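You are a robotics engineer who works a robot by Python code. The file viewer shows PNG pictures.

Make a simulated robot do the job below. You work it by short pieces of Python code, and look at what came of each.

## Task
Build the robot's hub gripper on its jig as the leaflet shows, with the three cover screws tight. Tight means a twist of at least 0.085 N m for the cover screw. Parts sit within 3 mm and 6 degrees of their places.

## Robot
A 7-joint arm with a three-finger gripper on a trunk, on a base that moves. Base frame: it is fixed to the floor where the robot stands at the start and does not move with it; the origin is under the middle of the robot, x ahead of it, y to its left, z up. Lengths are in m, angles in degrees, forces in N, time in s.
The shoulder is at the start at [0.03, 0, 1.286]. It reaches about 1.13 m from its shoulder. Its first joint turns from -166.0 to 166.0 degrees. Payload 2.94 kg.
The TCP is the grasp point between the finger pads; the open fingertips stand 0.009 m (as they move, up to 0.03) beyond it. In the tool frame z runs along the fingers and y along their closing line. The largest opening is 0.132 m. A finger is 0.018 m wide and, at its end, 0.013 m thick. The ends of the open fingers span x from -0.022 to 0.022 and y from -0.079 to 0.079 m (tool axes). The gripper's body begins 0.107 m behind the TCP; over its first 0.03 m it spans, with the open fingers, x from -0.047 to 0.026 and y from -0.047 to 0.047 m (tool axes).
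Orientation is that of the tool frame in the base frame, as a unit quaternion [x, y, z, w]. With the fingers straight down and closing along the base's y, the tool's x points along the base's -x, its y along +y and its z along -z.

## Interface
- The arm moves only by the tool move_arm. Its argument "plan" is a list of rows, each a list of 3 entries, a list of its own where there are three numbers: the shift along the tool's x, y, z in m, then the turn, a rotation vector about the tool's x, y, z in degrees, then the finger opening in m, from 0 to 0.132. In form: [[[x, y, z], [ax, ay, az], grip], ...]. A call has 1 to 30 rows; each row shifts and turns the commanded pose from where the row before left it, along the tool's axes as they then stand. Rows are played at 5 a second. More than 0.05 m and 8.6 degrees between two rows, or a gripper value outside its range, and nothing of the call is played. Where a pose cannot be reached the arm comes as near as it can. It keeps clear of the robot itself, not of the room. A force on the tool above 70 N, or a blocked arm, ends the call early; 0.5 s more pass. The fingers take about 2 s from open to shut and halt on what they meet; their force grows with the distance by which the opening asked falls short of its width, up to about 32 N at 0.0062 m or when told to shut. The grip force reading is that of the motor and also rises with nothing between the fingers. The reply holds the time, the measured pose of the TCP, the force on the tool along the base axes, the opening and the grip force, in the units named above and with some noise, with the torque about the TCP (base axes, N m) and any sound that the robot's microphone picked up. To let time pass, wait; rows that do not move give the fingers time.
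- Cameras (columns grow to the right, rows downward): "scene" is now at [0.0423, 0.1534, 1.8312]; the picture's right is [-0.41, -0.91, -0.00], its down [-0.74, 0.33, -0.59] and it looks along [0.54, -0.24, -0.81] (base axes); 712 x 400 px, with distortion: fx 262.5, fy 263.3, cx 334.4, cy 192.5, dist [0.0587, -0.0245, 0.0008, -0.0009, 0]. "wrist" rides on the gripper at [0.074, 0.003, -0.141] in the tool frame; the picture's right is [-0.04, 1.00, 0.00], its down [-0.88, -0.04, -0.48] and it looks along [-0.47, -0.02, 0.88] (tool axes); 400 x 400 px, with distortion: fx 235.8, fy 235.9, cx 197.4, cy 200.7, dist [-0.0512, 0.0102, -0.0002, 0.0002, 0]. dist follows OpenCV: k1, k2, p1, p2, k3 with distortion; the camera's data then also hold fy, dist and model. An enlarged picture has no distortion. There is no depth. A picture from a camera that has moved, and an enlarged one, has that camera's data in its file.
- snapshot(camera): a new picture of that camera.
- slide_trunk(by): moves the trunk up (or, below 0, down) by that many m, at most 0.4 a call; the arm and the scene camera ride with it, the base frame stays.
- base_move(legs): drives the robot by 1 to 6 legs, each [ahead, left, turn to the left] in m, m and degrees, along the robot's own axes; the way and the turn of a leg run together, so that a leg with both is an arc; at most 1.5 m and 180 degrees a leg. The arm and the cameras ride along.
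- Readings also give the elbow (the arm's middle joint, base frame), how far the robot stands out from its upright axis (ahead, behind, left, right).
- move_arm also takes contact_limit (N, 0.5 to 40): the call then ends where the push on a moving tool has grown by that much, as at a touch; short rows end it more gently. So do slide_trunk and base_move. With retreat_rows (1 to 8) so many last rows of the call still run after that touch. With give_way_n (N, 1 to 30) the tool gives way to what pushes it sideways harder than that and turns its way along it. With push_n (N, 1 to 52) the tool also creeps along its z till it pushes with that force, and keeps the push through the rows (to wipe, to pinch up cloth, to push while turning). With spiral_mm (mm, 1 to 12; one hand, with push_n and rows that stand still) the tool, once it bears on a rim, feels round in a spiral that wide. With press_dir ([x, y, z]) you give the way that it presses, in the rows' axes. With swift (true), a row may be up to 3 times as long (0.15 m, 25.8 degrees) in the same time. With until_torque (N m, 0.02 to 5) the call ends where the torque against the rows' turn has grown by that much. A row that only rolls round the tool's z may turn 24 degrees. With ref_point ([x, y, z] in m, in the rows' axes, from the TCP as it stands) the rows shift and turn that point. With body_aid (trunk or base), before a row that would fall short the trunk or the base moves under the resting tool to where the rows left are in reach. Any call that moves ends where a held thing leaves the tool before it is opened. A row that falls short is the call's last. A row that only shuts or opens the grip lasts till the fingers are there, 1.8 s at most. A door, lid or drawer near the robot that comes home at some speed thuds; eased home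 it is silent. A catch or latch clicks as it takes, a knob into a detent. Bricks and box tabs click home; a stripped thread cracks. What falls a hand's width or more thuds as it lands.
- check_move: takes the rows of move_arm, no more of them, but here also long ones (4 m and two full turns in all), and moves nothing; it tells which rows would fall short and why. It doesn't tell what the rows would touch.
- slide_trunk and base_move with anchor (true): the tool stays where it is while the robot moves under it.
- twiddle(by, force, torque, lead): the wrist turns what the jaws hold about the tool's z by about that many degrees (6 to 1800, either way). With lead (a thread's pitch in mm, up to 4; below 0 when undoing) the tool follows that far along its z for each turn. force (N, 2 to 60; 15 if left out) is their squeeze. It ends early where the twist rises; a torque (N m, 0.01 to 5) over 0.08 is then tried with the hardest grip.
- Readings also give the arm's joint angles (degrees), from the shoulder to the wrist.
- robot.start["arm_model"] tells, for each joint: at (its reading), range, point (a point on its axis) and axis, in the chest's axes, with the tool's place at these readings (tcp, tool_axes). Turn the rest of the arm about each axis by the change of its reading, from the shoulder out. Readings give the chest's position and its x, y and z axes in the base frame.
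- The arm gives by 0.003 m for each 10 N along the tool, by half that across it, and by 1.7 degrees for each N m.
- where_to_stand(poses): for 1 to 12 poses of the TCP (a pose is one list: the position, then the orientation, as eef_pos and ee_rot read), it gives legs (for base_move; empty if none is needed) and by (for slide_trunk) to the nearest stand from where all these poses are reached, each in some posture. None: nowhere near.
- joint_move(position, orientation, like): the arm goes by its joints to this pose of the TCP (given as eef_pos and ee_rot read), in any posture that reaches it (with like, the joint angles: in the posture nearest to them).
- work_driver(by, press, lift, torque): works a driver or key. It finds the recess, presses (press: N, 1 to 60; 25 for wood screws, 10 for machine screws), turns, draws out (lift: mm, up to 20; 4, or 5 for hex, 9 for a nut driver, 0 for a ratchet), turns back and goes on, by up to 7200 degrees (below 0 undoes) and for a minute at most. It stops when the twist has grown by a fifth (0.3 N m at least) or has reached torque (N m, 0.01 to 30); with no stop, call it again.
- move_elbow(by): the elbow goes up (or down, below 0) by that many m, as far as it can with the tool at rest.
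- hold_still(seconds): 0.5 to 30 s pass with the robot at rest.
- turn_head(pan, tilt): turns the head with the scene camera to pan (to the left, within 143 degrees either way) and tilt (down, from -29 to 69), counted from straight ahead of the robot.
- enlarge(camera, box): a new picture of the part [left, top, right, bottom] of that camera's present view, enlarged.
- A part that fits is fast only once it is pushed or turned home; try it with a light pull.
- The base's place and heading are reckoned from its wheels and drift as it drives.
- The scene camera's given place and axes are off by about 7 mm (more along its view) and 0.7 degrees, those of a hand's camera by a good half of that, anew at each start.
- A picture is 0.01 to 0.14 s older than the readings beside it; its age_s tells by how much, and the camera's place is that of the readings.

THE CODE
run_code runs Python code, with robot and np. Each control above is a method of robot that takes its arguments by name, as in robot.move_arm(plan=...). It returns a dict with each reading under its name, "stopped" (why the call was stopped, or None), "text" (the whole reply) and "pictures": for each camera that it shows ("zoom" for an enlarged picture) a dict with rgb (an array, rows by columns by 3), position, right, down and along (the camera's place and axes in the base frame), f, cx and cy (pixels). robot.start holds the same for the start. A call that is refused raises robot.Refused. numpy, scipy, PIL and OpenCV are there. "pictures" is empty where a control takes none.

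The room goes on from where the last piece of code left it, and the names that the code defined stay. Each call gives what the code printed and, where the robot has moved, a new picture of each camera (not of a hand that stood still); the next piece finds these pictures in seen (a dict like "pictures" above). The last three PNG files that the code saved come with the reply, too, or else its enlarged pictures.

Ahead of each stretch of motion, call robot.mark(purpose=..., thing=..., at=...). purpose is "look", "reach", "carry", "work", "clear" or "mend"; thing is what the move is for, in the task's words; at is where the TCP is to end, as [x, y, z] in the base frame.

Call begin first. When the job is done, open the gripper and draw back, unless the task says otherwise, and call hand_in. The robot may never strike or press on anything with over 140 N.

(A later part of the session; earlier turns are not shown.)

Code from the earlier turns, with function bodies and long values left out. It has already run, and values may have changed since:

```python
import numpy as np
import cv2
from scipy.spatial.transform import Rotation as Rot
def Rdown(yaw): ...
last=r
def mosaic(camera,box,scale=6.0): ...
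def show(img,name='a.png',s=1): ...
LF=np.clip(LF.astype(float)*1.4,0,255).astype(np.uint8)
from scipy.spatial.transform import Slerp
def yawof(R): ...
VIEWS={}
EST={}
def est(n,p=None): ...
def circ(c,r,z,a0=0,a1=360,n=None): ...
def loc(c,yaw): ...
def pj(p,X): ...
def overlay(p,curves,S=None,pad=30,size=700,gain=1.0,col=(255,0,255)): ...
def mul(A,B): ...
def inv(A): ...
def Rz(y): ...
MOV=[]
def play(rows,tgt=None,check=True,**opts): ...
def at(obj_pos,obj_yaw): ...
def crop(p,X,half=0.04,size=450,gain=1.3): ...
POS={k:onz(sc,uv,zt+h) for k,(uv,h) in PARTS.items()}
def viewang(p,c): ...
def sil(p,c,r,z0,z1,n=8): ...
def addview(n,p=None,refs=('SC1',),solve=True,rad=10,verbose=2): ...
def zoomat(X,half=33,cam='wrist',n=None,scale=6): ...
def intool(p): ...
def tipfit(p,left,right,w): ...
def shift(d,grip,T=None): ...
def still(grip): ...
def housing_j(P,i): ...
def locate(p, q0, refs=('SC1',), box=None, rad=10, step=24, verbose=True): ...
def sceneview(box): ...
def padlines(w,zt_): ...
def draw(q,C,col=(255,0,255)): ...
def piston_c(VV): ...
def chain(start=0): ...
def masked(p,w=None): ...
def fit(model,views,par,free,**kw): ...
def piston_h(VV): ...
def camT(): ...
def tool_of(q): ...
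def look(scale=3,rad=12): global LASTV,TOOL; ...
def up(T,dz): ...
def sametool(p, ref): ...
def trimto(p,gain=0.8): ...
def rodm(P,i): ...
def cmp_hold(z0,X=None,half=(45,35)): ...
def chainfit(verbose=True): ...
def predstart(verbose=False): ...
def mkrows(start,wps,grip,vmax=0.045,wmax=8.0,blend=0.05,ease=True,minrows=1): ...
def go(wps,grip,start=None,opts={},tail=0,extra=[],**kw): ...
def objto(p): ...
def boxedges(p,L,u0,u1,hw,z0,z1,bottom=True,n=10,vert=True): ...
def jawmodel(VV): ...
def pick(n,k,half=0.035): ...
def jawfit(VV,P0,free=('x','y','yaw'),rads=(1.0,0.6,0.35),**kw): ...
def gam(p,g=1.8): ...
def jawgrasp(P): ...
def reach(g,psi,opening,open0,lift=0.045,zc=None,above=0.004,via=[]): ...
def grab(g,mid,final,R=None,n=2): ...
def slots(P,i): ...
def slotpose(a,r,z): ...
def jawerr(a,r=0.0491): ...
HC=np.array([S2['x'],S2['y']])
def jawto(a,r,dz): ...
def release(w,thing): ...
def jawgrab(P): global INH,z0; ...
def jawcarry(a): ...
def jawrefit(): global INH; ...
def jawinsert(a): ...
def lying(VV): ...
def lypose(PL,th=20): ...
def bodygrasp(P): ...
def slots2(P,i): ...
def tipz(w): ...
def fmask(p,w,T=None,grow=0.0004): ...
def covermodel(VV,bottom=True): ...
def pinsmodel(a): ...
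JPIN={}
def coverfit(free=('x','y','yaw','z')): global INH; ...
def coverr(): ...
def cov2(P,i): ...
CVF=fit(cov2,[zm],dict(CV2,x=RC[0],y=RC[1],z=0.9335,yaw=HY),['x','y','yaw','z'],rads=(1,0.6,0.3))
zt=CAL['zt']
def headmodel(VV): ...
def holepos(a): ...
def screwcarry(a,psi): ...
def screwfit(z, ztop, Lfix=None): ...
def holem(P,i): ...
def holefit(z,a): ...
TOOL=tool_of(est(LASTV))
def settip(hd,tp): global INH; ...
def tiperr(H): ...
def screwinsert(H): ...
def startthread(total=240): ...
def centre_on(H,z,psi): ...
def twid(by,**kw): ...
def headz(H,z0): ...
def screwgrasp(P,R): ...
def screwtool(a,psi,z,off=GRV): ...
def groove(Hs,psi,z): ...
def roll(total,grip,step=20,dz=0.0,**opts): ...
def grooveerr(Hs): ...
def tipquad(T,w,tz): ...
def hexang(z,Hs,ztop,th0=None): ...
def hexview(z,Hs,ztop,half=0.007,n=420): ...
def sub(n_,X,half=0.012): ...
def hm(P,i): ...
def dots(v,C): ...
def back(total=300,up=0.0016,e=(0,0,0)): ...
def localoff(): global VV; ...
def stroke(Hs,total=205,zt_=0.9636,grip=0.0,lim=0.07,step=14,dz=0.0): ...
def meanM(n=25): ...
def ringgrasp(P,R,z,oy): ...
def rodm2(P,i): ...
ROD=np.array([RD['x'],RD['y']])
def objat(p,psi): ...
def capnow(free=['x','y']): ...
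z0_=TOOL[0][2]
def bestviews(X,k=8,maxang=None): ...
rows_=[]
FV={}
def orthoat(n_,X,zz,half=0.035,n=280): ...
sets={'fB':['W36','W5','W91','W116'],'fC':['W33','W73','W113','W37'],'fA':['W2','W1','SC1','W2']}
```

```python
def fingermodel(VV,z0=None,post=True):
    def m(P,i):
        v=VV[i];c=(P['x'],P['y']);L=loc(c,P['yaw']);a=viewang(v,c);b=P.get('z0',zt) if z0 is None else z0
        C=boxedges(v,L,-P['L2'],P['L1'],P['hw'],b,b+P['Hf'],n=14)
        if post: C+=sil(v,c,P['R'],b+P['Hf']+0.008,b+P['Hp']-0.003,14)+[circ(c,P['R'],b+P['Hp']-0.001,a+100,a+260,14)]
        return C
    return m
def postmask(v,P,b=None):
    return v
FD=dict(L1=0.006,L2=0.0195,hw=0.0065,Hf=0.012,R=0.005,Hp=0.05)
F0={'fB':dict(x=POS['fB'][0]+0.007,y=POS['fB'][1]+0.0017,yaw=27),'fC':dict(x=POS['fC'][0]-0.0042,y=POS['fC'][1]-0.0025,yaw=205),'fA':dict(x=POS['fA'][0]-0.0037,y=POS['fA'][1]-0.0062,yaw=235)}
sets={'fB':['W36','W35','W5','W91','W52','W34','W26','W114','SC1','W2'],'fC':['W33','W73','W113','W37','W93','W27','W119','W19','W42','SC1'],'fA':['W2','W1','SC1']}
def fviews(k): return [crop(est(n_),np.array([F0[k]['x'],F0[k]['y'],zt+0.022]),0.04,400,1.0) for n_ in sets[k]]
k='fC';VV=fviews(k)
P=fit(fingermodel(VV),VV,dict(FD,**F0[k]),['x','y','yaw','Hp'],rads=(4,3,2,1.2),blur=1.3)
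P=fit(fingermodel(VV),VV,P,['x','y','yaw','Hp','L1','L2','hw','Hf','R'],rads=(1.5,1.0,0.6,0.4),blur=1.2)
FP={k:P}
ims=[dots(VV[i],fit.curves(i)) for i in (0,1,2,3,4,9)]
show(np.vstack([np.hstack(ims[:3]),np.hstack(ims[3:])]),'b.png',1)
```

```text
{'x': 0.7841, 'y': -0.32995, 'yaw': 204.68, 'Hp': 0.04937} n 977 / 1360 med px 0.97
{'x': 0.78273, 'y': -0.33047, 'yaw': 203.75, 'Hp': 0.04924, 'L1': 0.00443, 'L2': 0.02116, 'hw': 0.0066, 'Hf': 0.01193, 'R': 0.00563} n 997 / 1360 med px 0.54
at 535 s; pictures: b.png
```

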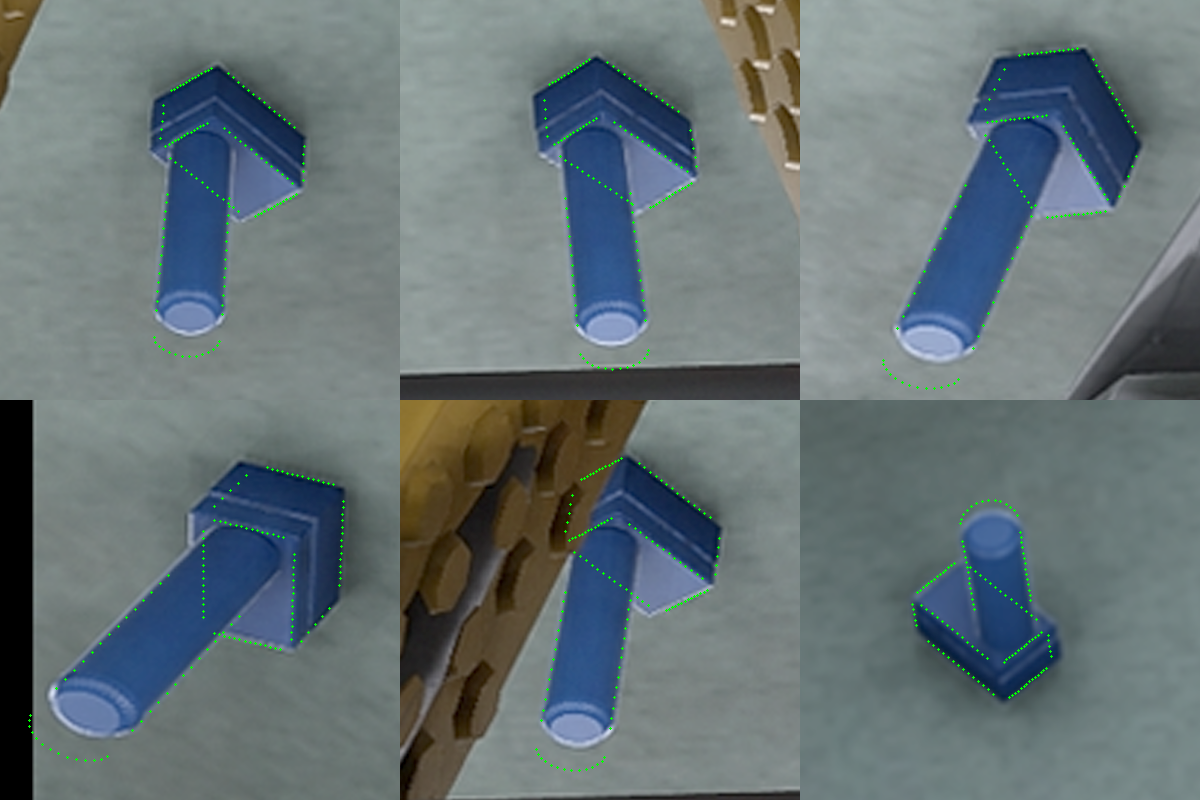

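```python
def postmodel(VV):
    def m(P,i):
        v=VV[i];c=(P['x'],P['y']);a=viewang(v,c);b=P.get('z0',zt)
        return sil(v,c,P['R'],b+P['Hf']+0.010,b+P['Hp']-0.003,14)+[circ(c,P['R']-0.0004,b+P['Hp']-0.0007,a+110,a+250,14)]
    return m
def withpostmask(v,P,grow=0.0006):
    q=dict(v);m=v['mask'].copy() if 'mask' in v else (v['rgb'].max(-1)==0).astype(np.uint8);q.pop('maskd',None)
    c=(P['x'],P['y']);b=P.get('z0',zt)
    u=pj(v,np.vstack([circ(c,P['R']+grow,b+P['Hf']),circ(c,P['R']+grow,b+P['Hp'])]));cv2.fillConvexPoly(m,cv2.convexHull(np.round(u).astype(np.int32)),1);q['mask']=m;return q
def nofingers(v):
    q=dict(v);im=v['rgb'].astype(int);m=((im[...,0]-im[...,2])>18)|(im.max(-1)==0);q['mask']=cv2.dilate(m.astype(np.uint8),np.ones((5,5),np.uint8));return q
FD=dict(L1=0.007,L2=0.021,hw=0.008,Hf=0.012,R=0.0056,Hp=0.044)
FP={};out=[]
for k in ['fC','fB','fA']:
    VV=[nofingers(v) for v in fviews(k)]
    P=dict(FD,**F0[k])
    if k=='fC': P.update(x=0.7832,y=-0.3304,yaw=204)
    P=fit(postmodel(VV),VV,P,['x','y','Hp'] if k=='fC' else ['x','y'],rads=(3,2,1.2),blur=1.3,verbose=False)
    P=fit(postmodel(VV),VV,P,['x','y','Hp','R'],rads=(1.0,0.6,0.4),blur=1.2);c1=[fit.curves(i) for i in range(len(VV))]
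    VM=[withpostmask(v,P) for v in VV]
    P=fit(fingermodel(VM,post=False),VM,P,['yaw'],rads=(2,1.2),blur=1.2,verbose=False)
    P=fit(fingermodel(VM,post=False),VM,P,['yaw','L1','L2','hw','Hf'],rads=(1.2,0.8,0.5,0.4),blur=1.2)
    FP[k]=P
    if k=='fC': FD.update({q:P[q] for q in FD})
    out.append(np.hstack([dots(VV[i],c1[i]+fit.curves(i)) for i in {'fC':(0,2,3),'fB':(0,2,3),'fA':(0,1,2)}[k]]))
show(np.vstack(out),'b.png',1)
```

```text
{'x': 0.78425, 'y': -0.33092, 'Hp': 0.04437, 'R': 0.00566} n 380 / 400 med px 0.45
{'yaw': 203.39, 'L1': 0.00572, 'L2': 0.01988, 'hw': 0.00773, 'Hf': 0.01198} n 676 / 734 med px 0.55
{'x': 0.74452, 'y': -0.49372, 'Hp': 0.04451, 'R': 0.0057} n 412 / 412 med px 0.54
{'yaw': 26.63, 'L1': 0.00592, 'L2': 0.01974, 'hw': 0.0076, 'Hf': 0.01167} n 706 / 726 med px 0.72
{'x': 0.26979, 'y': -0.69336, 'Hp': 0.04413, 'R': 0.00575} n 126 / 126 med px 0.44
{'yaw': 233.08, 'L1': 0.00573, 'L2': 0.01988, 'hw': 0.00788, 'Hf': 0.01163} n 218 / 223 med px 0.67
at 535 s; pictures: b.png
```

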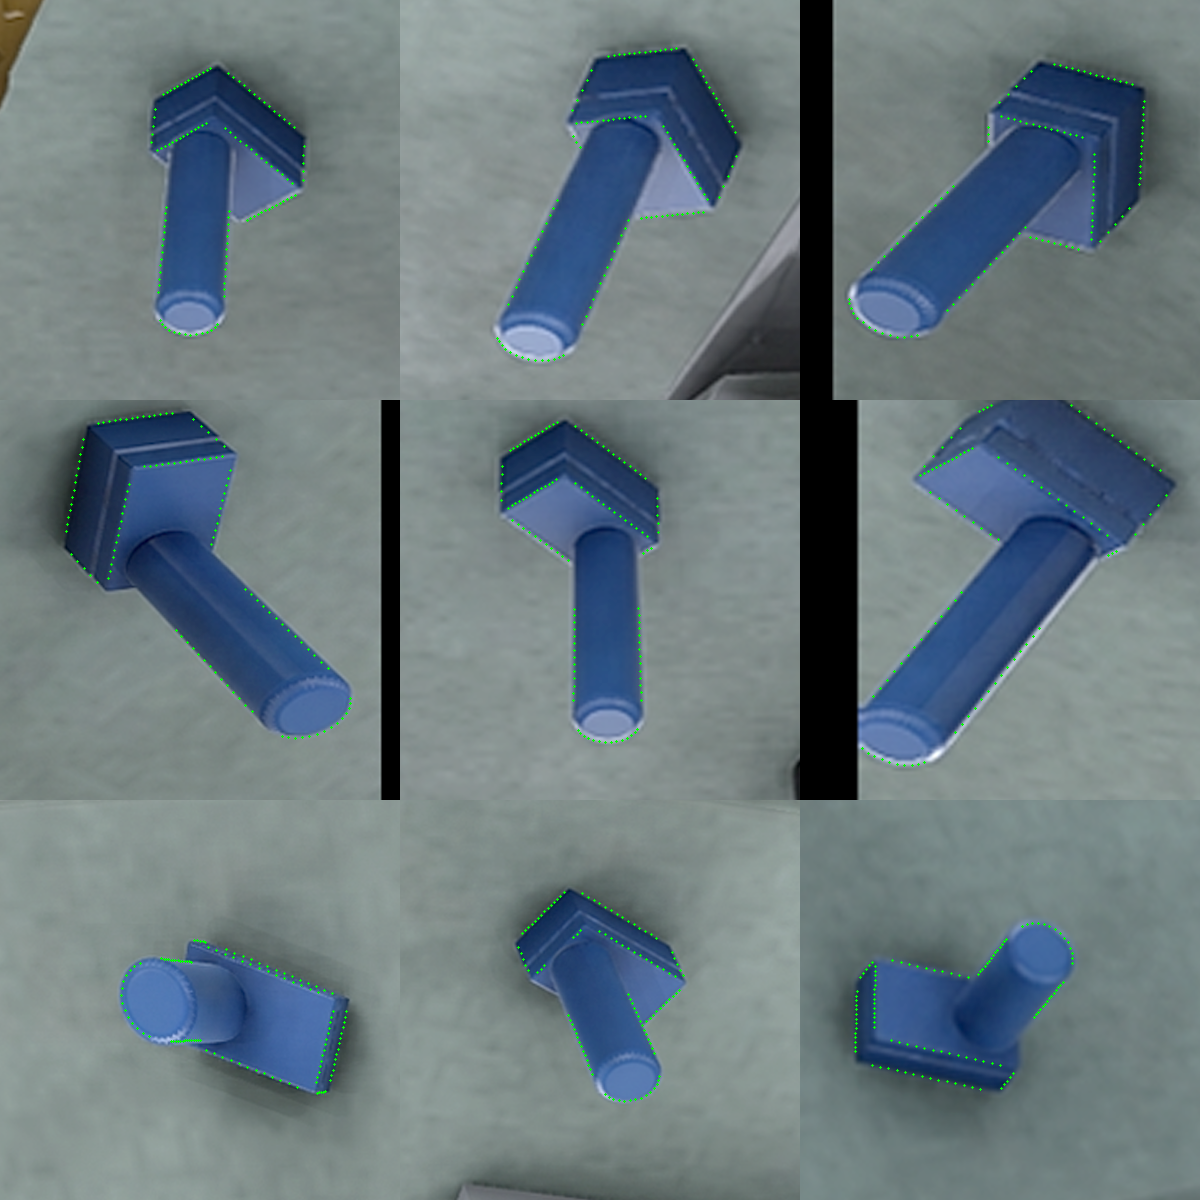

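```python
FD=dict(L1=0.0058,L2=0.0198,hw=0.0078,Hf=0.0118,R=0.0058,Hp=0.0443)
WID={}
for m in MOV:
    pass
def pinviews(names,a):
    c=np.array([JPIN[a]['x'],JPIN[a]['y']]);X=np.r_[loc(c,JPIN[a]['yaw'])(-0.007,0)[:2],0.94];out=[]
    for n_ in names:
        v=est(n_);T=tool_of(v);xt=T[1].inv().apply(X-T[0])
        v=crop(v,X,0.018,300,1.0);im=v['rgb'].astype(int)
        v['mask']=fmask(v,0.014,T=T,grow=0.001)|fmask(v,0.005,T=T,grow=0.001)|(im.max(-1)==0).astype(np.uint8)
        if v['mask'][100:200,100:200].mean()<0.1: v['name']=n_;out.append(v)
    return out
def pins2(VV):
    def m(P,i):
        L=loc((P['x'],P['y']),P['yaw']);C=[]
        for u_,r_ in((0,P['r1']),(-P['d'],P['r2'])):
            c=L(u_,0)[:2];a=viewang(VV[i],c)
            C+=[circ(c,r_,P['z'],a+95,a+265,16)]+sil(VV[i],c,r_,P['z']-0.005,P['z']-0.0005,5)
        return C
    return m
names=['W76','W78','W80','W81','W84','W89','W91','W93','W97','W99','W101','W105','W107','W108','W109','W112','W100','W111']
JP2={};out=[]
for a in(0,120,240):
    VV=pinviews(names,a)
    P=fit(pins2(VV),VV,dict(JPIN[a],r1=0.003,r2=0.0025,d=0.014),['x','y','yaw','z'],rads=(1.0,0.6),blur=1.3,verbose=False)
    P=fit(pins2(VV),VV,P,['x','y','yaw','z','r1','r2','d'],rads=(0.5,0.3),blur=1.3);JP2[a]=P
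    print(a,[v['name'] for v in VV],'radius',np.hypot(P['x']-HC[0],P['y']-HC[1]))
    out.append(np.hstack([dots(VV[i],fit.curves(i)) for i in np.linspace(0,len(VV)-1,4).astype(int)]))
show(np.vstack(out),'b.png',1)
for a in (0,240):
    for n_ in ('W119','W130','W132'):
        v=crop(est(n_),np.r_[loc((JP2[a]['x'],JP2[a]['y']),JP2[a]['yaw'])(-0.007,0)[:2],0.94],0.018,300,1.0)
        v['mask']=fmask(v,0.039 if n_!='W119' else 0.019,T=tool_of(est(n_)),grow=0.001)|((v['rgb'][...,1].astype(int)-v['rgb'][...,2]>25)).astype(np.uint8)
        Q=fit(pins2([v]),[v],JP2[a],['x','y'],rads=(0.8,0.4),blur=1.3,verbose=False);print(a,n_,np.round((np.array([Q['x']-JP2[a]['x'],Q['y']-JP2[a]['y']]))*1e3,2))
```

```text
{'x': 0.55669, 'y': -0.24089, 'yaw': -11.46, 'z': 0.94285, 'r1': 0.00294, 'r2': 0.00241, 'd': 0.01402} n 821 / 831 med px 0.87
0 ['W76', 'W78', 'W80', 'W81', 'W84', 'W89', 'W97', 'W99', 'W101', 'W105', 'W107', 'W108', 'W109', 'W112', 'W100', 'W111'] radius 0.04298075194383064
{'x': 0.50286, 'y': -0.19139, 'yaw': 107.04, 'z': 0.94285, 'r1': 0.00286, 'r2': 0.0023, 'd': 0.01408} n 410 / 416 med px 0.92
120 ['W81', 'W91', 'W93', 'W101', 'W105', 'W107', 'W100', 'W111'] radius 0.041505695034432584
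{'x': 0.48528, 'y': -0.26305, 'yaw': 227.02, 'z': 0.94286, 'r1': 0.00272, 'r2': 0.0022, 'd': 0.01397} n 777 / 780 med px 1.06
240 ['W76', 'W78', 'W80', 'W81', 'W84', 'W89', 'W91', 'W93', 'W97', 'W99', 'W101', 'W107', 'W108', 'W109', 'W112'] radius 0.04349733187131013
0 W119 [0. 0.]
0 W130 [-0.07  0.04]
0 W132 [-0.04  0.05]
240 W119 [-0.1  -0.07]
240 W130 [-0.08 -0.09]
240 W132 [-0.1  -0.13]
at 535 s; pictures: b.png
```

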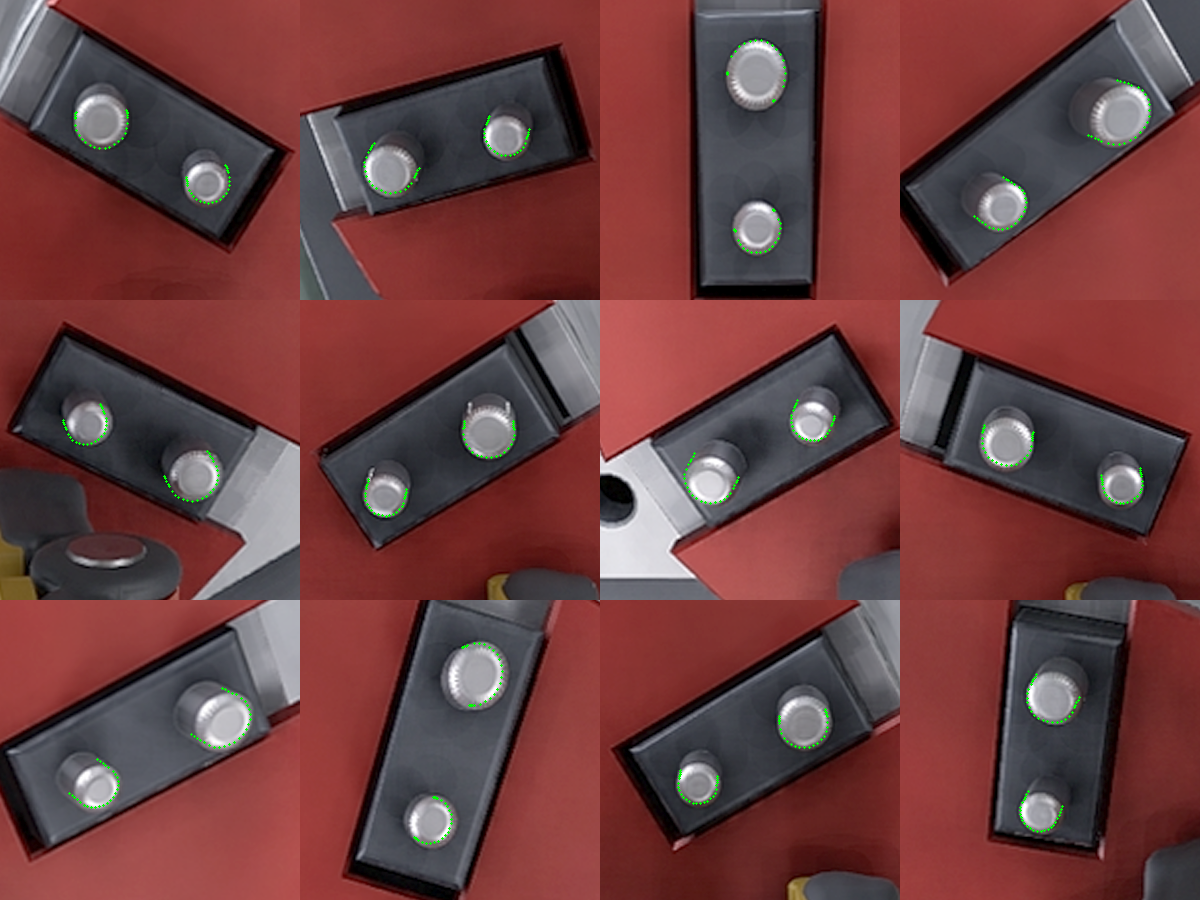

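```python
print(CVF)
for n_ in ['W62','W66','W69','W72','W73','W76','W80','W81','W83','W84','W87','W89','W90','W91','W93','W97','W101','W111','W117']:
    P=JP2[120];v=crop(est(n_),np.r_[loc((P['x'],P['y']),P['yaw'])(-0.007,0)[:2],0.94],0.018,300,1.0)
    v['mask']=fmask(v,0.014,T=tool_of(est(n_)),grow=0.001)|fmask(v,0.005,T=tool_of(est(n_)),grow=0.001)
    if v['mask'][100:200,100:200].mean()>0.5: continue
    try:
        Q=fit(pins2([v]),[v],dict(P,y=P['y']+0.0008),['x','y'],rads=(1.5,0.8,0.4),blur=1.3,verbose=False);print(n_,round(np.hypot(Q['x']-HC[0],Q['y']-HC[1])*1e3,2),end='; ')
    except Exception as e: pass
p=mosaic('wrist',[165,275,240,345],6);show(p['rgb'],'a.png',2.4)
pan=LF[1080:1430,1650:2060];show(pan,'b.png',2.6)
```

```text
{'x': np.float64(0.5143492921318251), 'y': np.float64(-0.23105021046237595), 'z': np.float64(0.9339519844957014), 'yaw': np.float64(-12.695926554114429), 'rc': np.float64(0.0052220231710326396), 'si': np.float64(0.021509824193495113), 'sw': np.float64(0.0066055871392482896), 'R': np.float64(0.05490252573701565), 'rs': np.float64(0.041062181785977495), 'rh': np.float64(0.0032532320560509373)}
W66 43.3; W69 43.34; W72 43.22; W73 43.35; W81 41.56; W83 41.42; W84 41.38; W87 41.47; W89 41.6; W90 41.64; W91 41.54; W93 41.47; W101 41.19; W111 41.43;
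at 535 s; pictures: a.png, b.png
```

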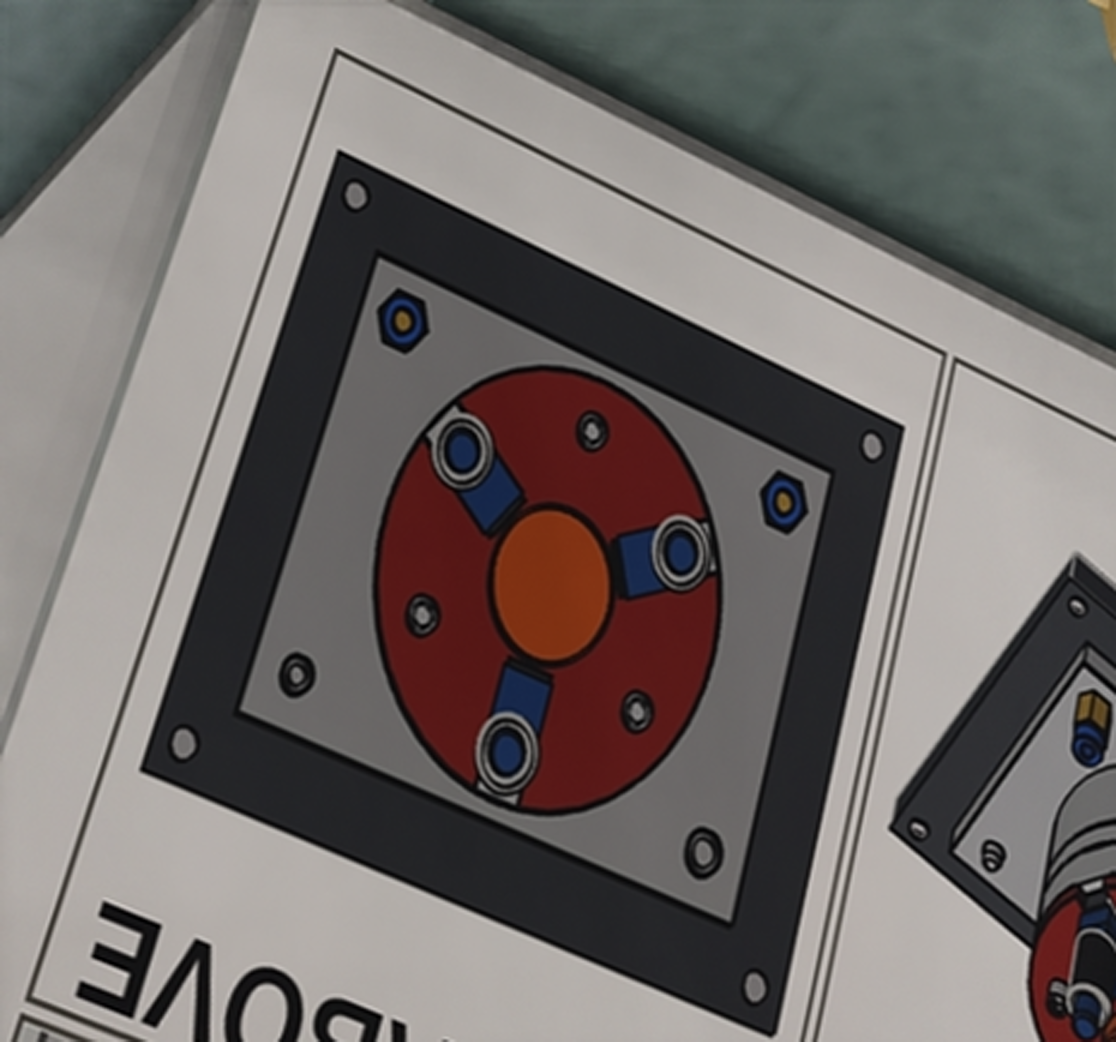

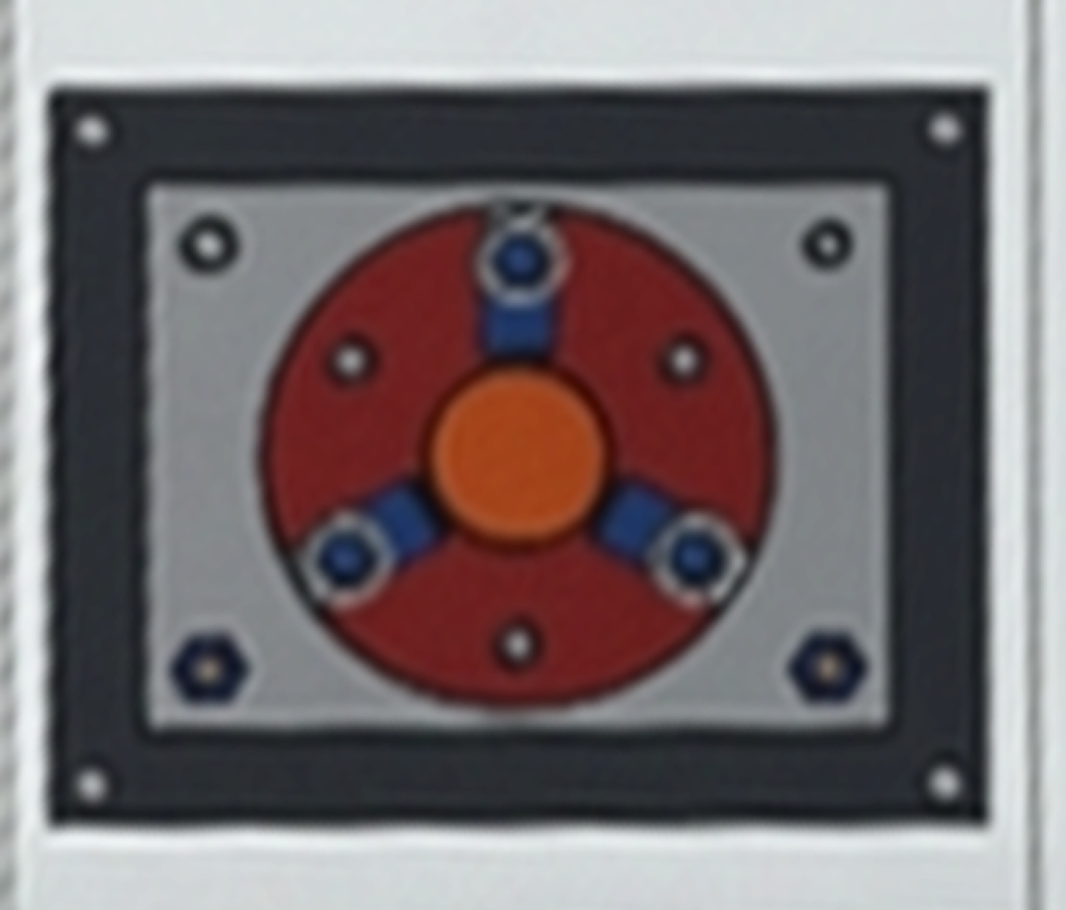

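```python
release(0.048,'orange cap')
GP=np.array([-0.00025,0.0011,0])
def fingrasp(P,R,z=0.9171): return np.array([P['x'],P['y'],z])-R.apply(GP)*[1,1,0]
def fingerfit(P,free=('x','y','yaw'),z0=None,rads=(2.0,1.2,0.6,0.4),name='a.png',post=True):
    b=zt if z0 is None else z0
    z=zoomat([*loc((P['x'],P['y']),P['yaw'])(-0.004,0)[:2],b+0.022],(38,48));zm=masked(z)
    Q=dict(P,**FD);Q['z0']=b
    if post:
        Q=fit(lambda P,i:[circ((P['x'],P['y']),0.0057,b+0.0436,viewang(z,(P['x'],P['y']))+95,viewang(z,(P['x'],P['y']))+265,24)]+sil(z,(P['x'],P['y']),0.0059,b+0.014,b+0.042,14),[zm],Q,['x','y'],rads=rads);c1=fit.curves(0)
    else: c1=[]
    vm=withpostmask(zm,Q)
    Q2=fit(fingermodel([vm],post=False),[vm],Q,list(free),rads=rads)
    show(overlay(gam(z,1.5),c1+fit.curves(0),S=2.0,pad=90),name);return Q,Q2
P=FP['fB'];psi=P['yaw'];g=fingrasp(P,Rdown(psi))
robot.mark(purpose='reach',thing='blue finger',at=g.tolist())
reach(g,psi,0.024,0.048,lift=0.04,above=0.005)
look();Q,Q2=fingerfit(P,free=['yaw'])
print((fingrasp(Q,TOOL[1])-TOOL[0])*1e3)
```

```text
t 535.6 tcp [ 0.5158 -0.2319  0.9839] yaw,lean [17.17  0.03  0.14] | read [0.5155, -0.2321, 0.9826] F [0.5, 0.4, 0.8] M [-0.01, -0.02, -0.01] w 0.0481 gf 0.1 stop: None
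    ['mean force: [-0.36, -0.17, -0.35]', "joints allow a turn about the tool's z of: [170.0, -170.0]"]
pred-now mm [-0.13 -0.17 -0.32] [ 0.12 -0.15  0.04]
t 539.3 tcp [ 0.7445 -0.495   0.9229] yaw,lean [26.73  0.03  0.39] | read [0.745, -0.4945, 0.9224] F [-0.4, 0.6, 0.5] M [-0.03, -0.01, -0.03] w 0.0243 gf 0.1 stop: None
    ["joints allow a turn about the tool's z of: [210.0, -130.0]"]
W133 TOOL [ 0.745  -0.4941  0.9216] [26.72 -0.    0.45] err mm [ 0.25  0.74 -0.48] deg [0.45 0.   0.09] dev [ 0.6 -0.1 -1.2]
{'x': 0.74403, 'y': -0.49379} n 52 / 52 med px 1.07
{'yaw': 26.63} n 66 / 66 med px 2.02
[-0.7473 -0.8072 -4.5159]
at 539 s; pictures: scene, wrist, a.png
```

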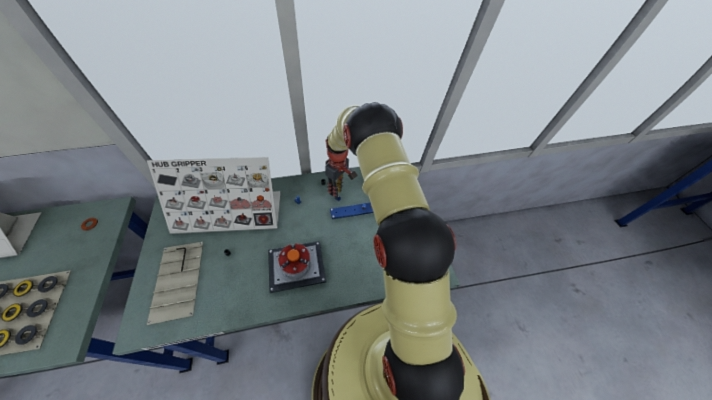

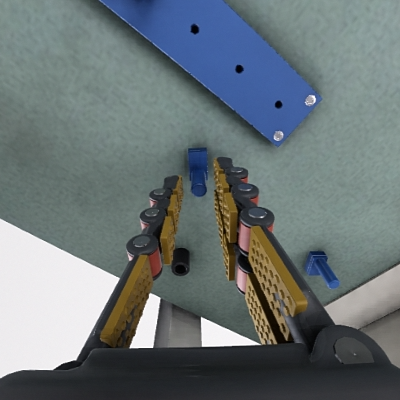

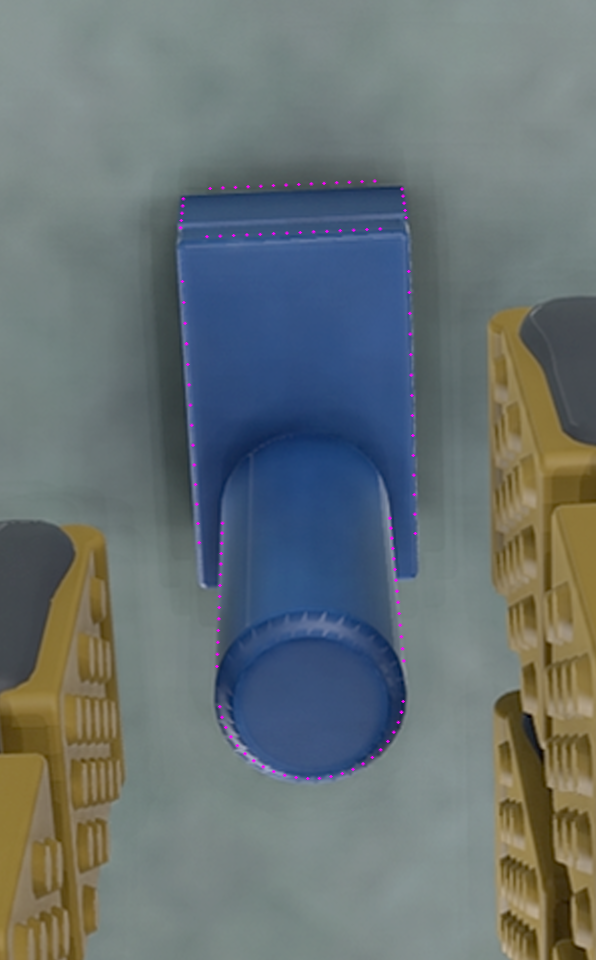

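```python
z=zoomat([*loc((P['x'],P['y']),P['yaw'])(-0.004,0)[:2],zt+0.022],(38,48));zm=masked(z)
vm=withpostmask(zm,dict(P,**FD))
Q2=fit(fingermodel([vm],post=False),[vm],dict(P,**FD),['x','y','yaw','hw'],rads=(1.0,0.6,0.3))
def topm(v): return lambda P,i:[circ((P['x'],P['y']),P['R']-0.0002,P.get('z0',zt)+P['Hp']-0.0007,viewang(v,(P['x'],P['y']))+95,viewang(v,(P['x'],P['y']))+265,24)]+sil(v,(P['x'],P['y']),P['R'],P.get('z0',zt)+0.014,P.get('z0',zt)+0.042,14)
Q=fit(topm(z),[zm],Q2,['Hp','R'],rads=(1.0,0.6,0.3))
FD.update(hw=Q2['hw'],Hp=Q['Hp'],R=Q['R'])
def fingerfit(P,z0=None,rads=(1.5,1.0,0.6,0.3),name='a.png',extra=[]):
    b=zt if z0 is None else z0
    z=zoomat([*loc((P['x'],P['y']),P['yaw'])(-0.004,0)[:2],b+0.022],(38,48));zm=dict(z);zm['mask']=fmask(z,last['width']+0.0006,grow=0.0002)
    Q=dict(P,**FD);Q['z0']=b;vm=withpostmask(zm,Q)
    Q2=fit(fingermodel([vm],post=False),[vm],Q,['x','y','yaw'],rads=rads);c2=fit.curves(0)
    Q1=fit(topm(z),[zm],Q2,['x','y'],rads=rads);c1=fit.curves(0)
    show(overlay(gam(z,1.5),c1+c2+extra,S=2.0,pad=90),name);return Q1,Q2
g=fingrasp(Q2,TOOL[1]);print((g-TOOL[0])*1e3)
grab(g,0.018,0.0,R=Rdown(Q2['yaw']));look()
Q1,Q2=fingerfit(Q2)
INH=mul(inv(TOOL),(np.array([Q2['x'],Q2['y'],zt]),Rz(Q2['yaw'])));print(INH[0]*1e3,Q2['yaw']-yawof(TOOL[1])[0])
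```

```text
{'x': 0.74442, 'y': -0.49364, 'yaw': 26.7, 'hw': 0.00803} n 66 / 66 med px 0.1
{'Hp': 0.04347, 'R': 0.00596} n 52 / 52 med px 0.94
[-0.3547 -0.6545 -4.5159]
pred-now mm [-0.13 -0.36 -0.02] [-0.36 -0.   -0.07]
t 540.7 tcp [ 0.7453 -0.4945  0.9185] yaw,lean [26.74 -0.3  -0.06] | read [0.7443, -0.495, 0.9174] F [0.3, 0.0, 0.4] M [-0.01, 0.0, -0.02] w 0.0099 gf 31.7 stop: None
    ["joints allow a turn about the tool's z of: [210.0, -130.0]"]
W134 TOOL [ 0.7453 -0.4942  0.9178] [26.7  -0.34 -0.04] err mm [0.63 0.57 0.74] deg [-0.04  0.34  0.  ] dev [-0.  -0.6 -0.5]
{'x': 0.74484, 'y': -0.49372, 'yaw': 31.26} n 49 / 49 med px 0.9
{'x': 0.74464, 'y': -0.49297} n 13 / 13 med px 0.28
[-0.0939  0.5025 59.2546] 4.556542358349333
at 541 s; pictures: scene, wrist, a.png
```

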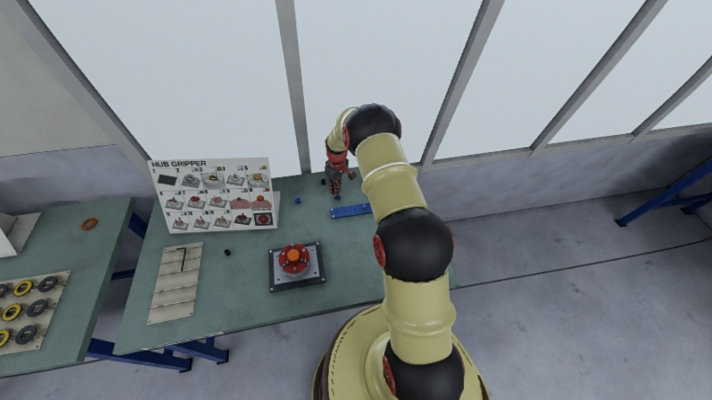

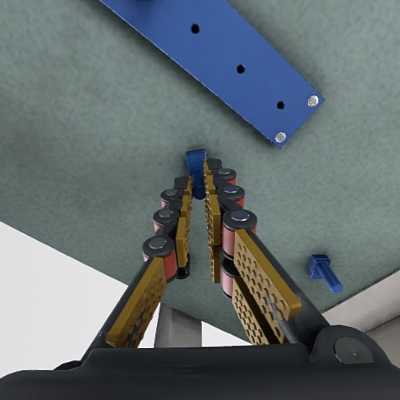

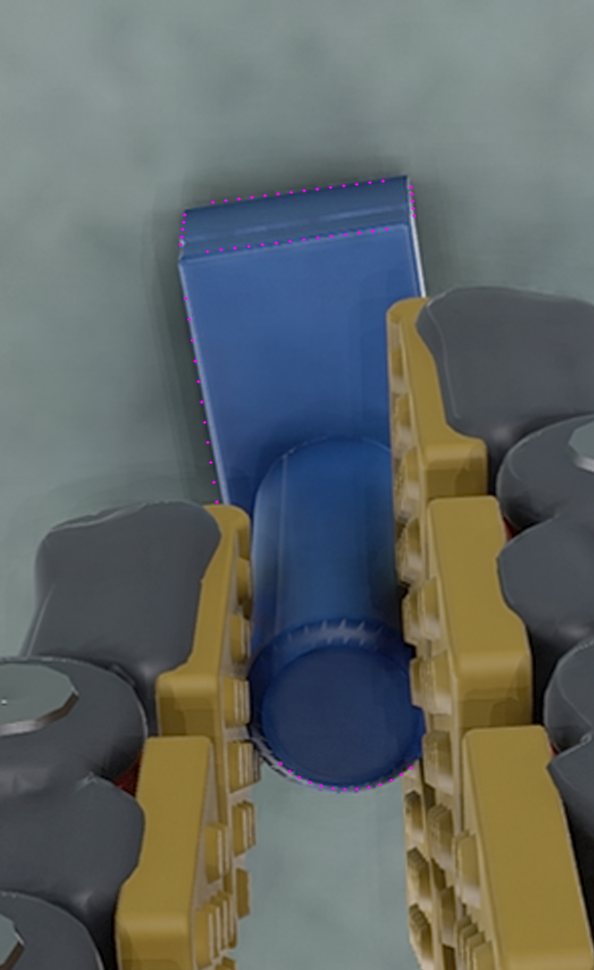

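```python
Q1,Q2=fingerfit(dict(Q2,y=Q2['y']+0.0006,yaw=Q2['yaw']+1.5),rads=(1.0,0.6,0.4,0.3))
INH=mul(inv(TOOL),(np.array([Q2['x'],Q2['y'],zt]),Rz(Q2['yaw'])));print(INH[0]*1e3,Q2['yaw']-yawof(TOOL[1])[0])
JT=0.9362
def flat(T): return (T[0],Rdown(yawof(T[1])[0]))
def finat(a,zb,out=0.0):
    J=JP2[a];c=loc((J['x'],J['y']),J['yaw'])(out,0,zb);R=Rdown(yawof(at(c,J['yaw'])[1])[0]);return (c-R.apply(INH[0]),R)
def finerr(a):
    O=mul(TOOL,INH);J=JP2[a];yw=np.degrees(np.arctan2(*O[1].apply([1,0,0])[1::-1]))
    e=Rz(-J['yaw']).apply(O[0]-[J['x'],J['y'],JT]);print('radial,tangential,z mm',np.round(e*1e3,2),'yaw err',round((yw-J['yaw']+180)%360-180,2));return e
def finrefit(extra=[]):
    global INH
    O=mul(TOOL,INH);yw=np.degrees(np.arctan2(*O[1].apply([1,0,0])[1::-1]))
    Q1,Q2=fingerfit(dict(x=O[0][0],y=O[0][1],yaw=yw),z0=O[0][2],rads=(1.0,0.6,0.3),extra=extra)
    I=mul(inv(TOOL),(np.array([Q2['x'],Q2['y'],O[0][2]]),Rz(Q2['yaw'])));print('in hand moved',np.round((I[0]-INH[0])*1e3,2),round(Q2['yaw']-yw,2),'top vs foot',np.round(np.array([Q1['x']-Q2['x'],Q1['y']-Q2['y']])*1e3,2));return I
a=120;T=finat(a,0.9675,0.0005)
robot.mark(purpose='carry',thing='blue finger',at=finat(a,JT)[0].tolist())
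st=predstart(True);u=(st[0][:2]-T[0][:2])/np.linalg.norm(st[0][:2]-T[0][:2])
Rm=lambda f:Slerp([0,1],Rot.concatenate([st[1],T[1]]))(f)
go([(st[0]+[-0.004,0.005,0.05],Rm(0.05)),(np.r_[T[0][:2]+u*0.13,T[0][2]+0.016],Rm(0.75)),(T[0]+[0,0,0.010],T[1]),T],0.0,start=st,blend=[0.03,0.05,0.008],vmax=0.028)
look();I=finrefit();finerr(a)
```

```text
{'x': 0.74459, 'y': -0.49323, 'yaw': 33.32} n 47 / 47 med px 0.22
{'x': 0.74468, 'y': -0.49313} n 20 / 20 med px 0.63
[-0.0932  1.0455 59.2558] 6.620143203670828
pred-now mm [-0.13 -0.13 -0.07] [ 0.03 -0.28 -0.  ]
t 545.9 tcp [ 0.5043 -0.1922  1.0251] yaw,lean [100.28   0.04  -0.23] | read [0.5038, -0.1926, 1.0284] F [0.0, -0.5, -0.3] M [-0.01, 0.0, 0.03] w 0.0099 gf 32.4 stop: None
    ["joints allow a turn about the tool's z of: [250.0, -90.0]"]
W135 TOOL [ 0.5036 -0.1915  1.0263] [100.32  -0.03  -0.14] err mm [-0.2  -0.65 -0.46] deg [-0.14  0.03 -0.11] dev [-0.4 -1.6  1.2]
{'x': 0.5024, 'y': -0.19172, 'yaw': 108.81} n 47 / 47 med px 0.43
{'x': 0.50253, 'y': -0.1913} n 22 / 22 med px 0.33
in hand moved [0.   0.08 0.  ] 1.87 top vs foot [0.12 0.42]
radial,tangential,z mm [-0.19  0.46 30.84] yaw err -0.11
at 546 s; pictures: scene, wrist, a.png
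```

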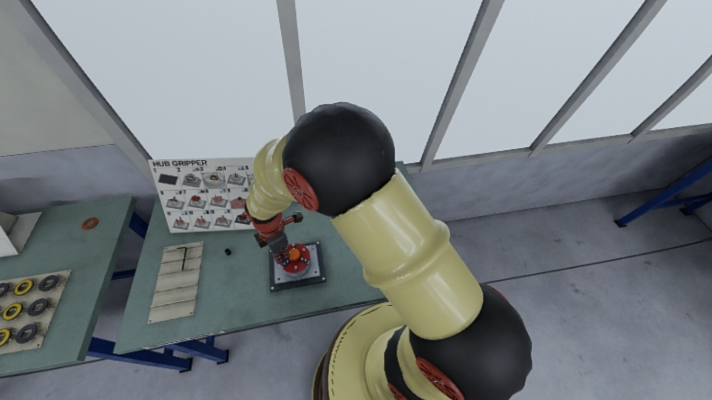

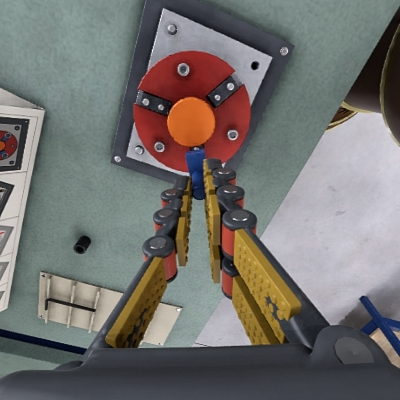

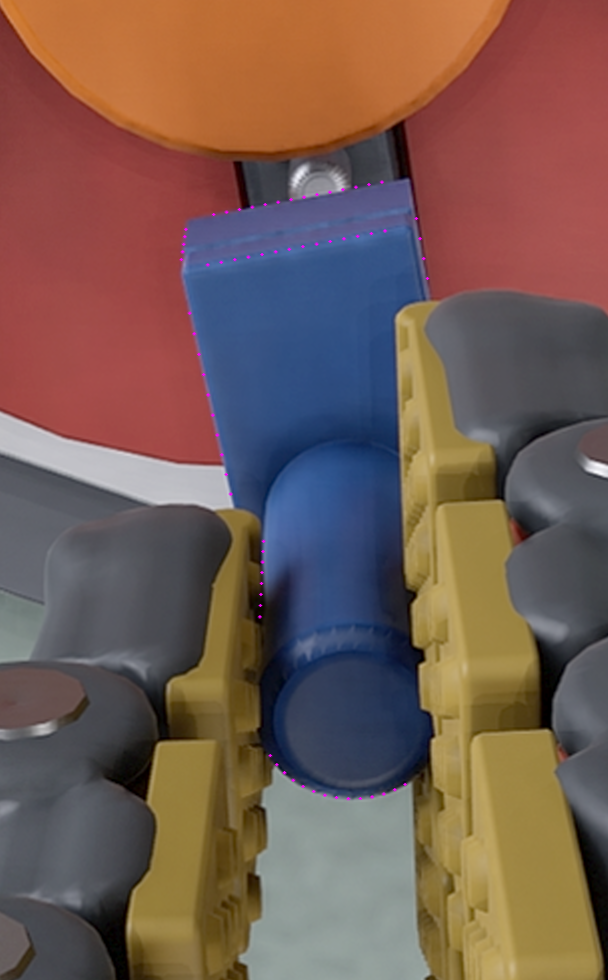

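```python
INH=I;J=JP2[a]
zc_=zoomat([*ROD,0.955],(60,60));zcm=masked(zc_)
CAPP=fit(lambda P,i:[circ((P['x'],P['y']),0.0198,0.962,0,360,80)],[zcm],dict(x=ROD[0],y=ROD[1]),['x','y'],rads=(1.5,0.8,0.4))
print('cap vs rod',np.round((np.array([CAPP['x'],CAPP['y']])-ROD)*1e3,2),'gap to foot end mm',round((np.hypot(J['x']-CAPP['x'],J['y']-CAPP['y'])-0.04)*1e3,2))
ci=loc((J['x'],J['y']),J['yaw'])(-0.014,0)[:2]
zp=zoomat([*ci,0.943],(18,18));va=viewang(zp,ci)
Pp=fit(lambda P,i:[circ((P['x'],P['y']),0.0014,0.9437,va-100,va+100,20)],[zp],dict(x=ci[0],y=ci[1]),['x','y'],rads=(0.6,0.3))
print('inner pin off',np.round(Rz(-J['yaw']).apply([Pp['x']-ci[0],Pp['y']-ci[1],0])*1e3,2))
show(overlay(gam(zp,1.3),fit.curves(0)+[circ(ci,0.0025,0.9428)],S=4,pad=80),'b.png')
go([finat(a,0.962,0.0005),finat(a,0.9462,0.0002)],0.0,vmax=0.004,blend=0.002,opts=dict(contact_limit=4))
look();I=finrefit();INH=I;finerr(a)
```

```text
{'x': 0.5147, 'y': -0.23176} n 71 / 77 med px 1.2
cap vs rod [-0.04 -0.2 ] gap to foot end mm 2.07
{'x': 0.50738, 'y': -0.20492} n 17 / 20 med px 0.5
inner pin off [-0.27 -0.35  0.  ]
Traceback (most recent call last):
  File "code170", line 9, in <module>
    show(overlay(gam(zp,1.3),fit.curves(0)+[circ(ci,0.0025,0.9428)],S=4,pad=80),'b.png')
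         ~~~~~~~^^^^^^^^^^^^^^^^^^^^^^^^^^^^^^^^^^^^^^^^^^^^^^^^^^^^^^^^^^^^^^^
  File "code19", line 62, in overlay
    M=np.array([[S,0,-lo[0]*S],[0,S,-lo[1]*S]]);im=cv2.warpAffine(p['rgb'],M,tuple(((hi-lo)*S).astype(int)),flags=cv2.INTER_CUBIC)
                                                   ~~~~~~~~~~~~~~^^^^^^^^^^^^^^^^^^^^^^^^^^^^^^^^^^^^^^^^^^^^^^^^^^^^^^^^^^^^^^^^^
cv2.error: OpenCV(4.12.0) /io/opencv/modules/imgproc/src/imgwarp.cpp:2729: error: (-215:Assertion failed) (M0.type() == CV_32F || M0.type() == CV_64F) && M0.rows == 2 && M0.cols == 3 in function 'warpAffine'
at 546 s; pictures: 2651_zoom.png, 2652_zoom.png, 2653_zoom.png
```

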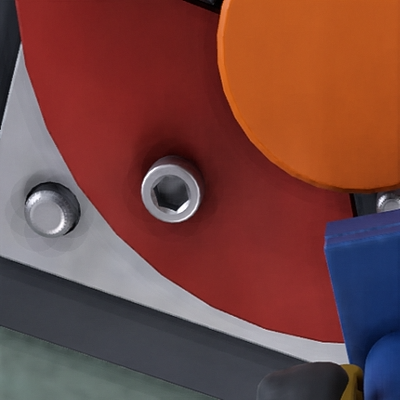

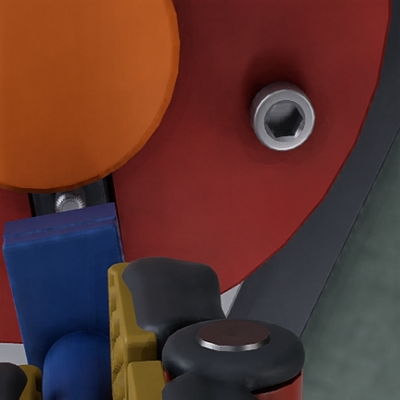

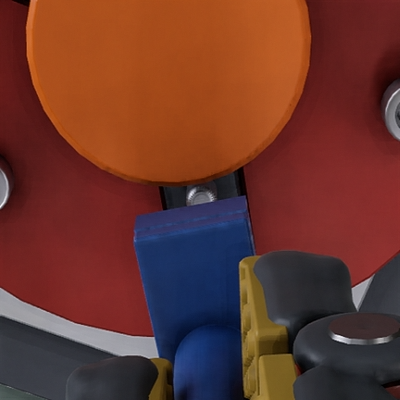

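```python
go([finat(a,0.962,0.0005),finat(a,0.9462,0.0001)],0.0,vmax=0.004,blend=0.002,opts=dict(contact_limit=4))
look();I=finrefit();INH=I;finerr(a)
```

```text
pred-now mm [0.04 0.3  0.15] [ 0.12 -0.03  0.09]
t 548.4 tcp [ 0.5036 -0.1928  1.0061] yaw,lean [98.58 -0.04 -0.1 ] | read [0.5015, -0.1921, 1.005] F [-0.1, -0.2, -0.5] M [0.02, -0.03, -0.03] w 0.0099 gf 31.8 stop: None
    ["joints allow a turn about the tool's z of: [240.0, -90.0]"]
W136 TOOL [ 0.5027 -0.1916  1.0051] [98.64 -0.15 -0.12] err mm [-1.24 -0.37 -0.39] deg [-0.12  0.15  0.1 ] dev [-0.6 -0.8 -0.8]
{'x': 0.50173, 'y': -0.19211, 'yaw': 106.5} n 28 / 47 med px 0.28
{'x': 0.50163, 'y': -0.19142} n 18 / 18 med px 0.34
in hand moved [ 0.36 -0.24 -0.  ] -0.64 top vs foot [-0.1   0.69]
radial,tangential,z mm [-0.36  1.3   9.62] yaw err -0.54
at 548 s; pictures: scene, wrist, a.png
```

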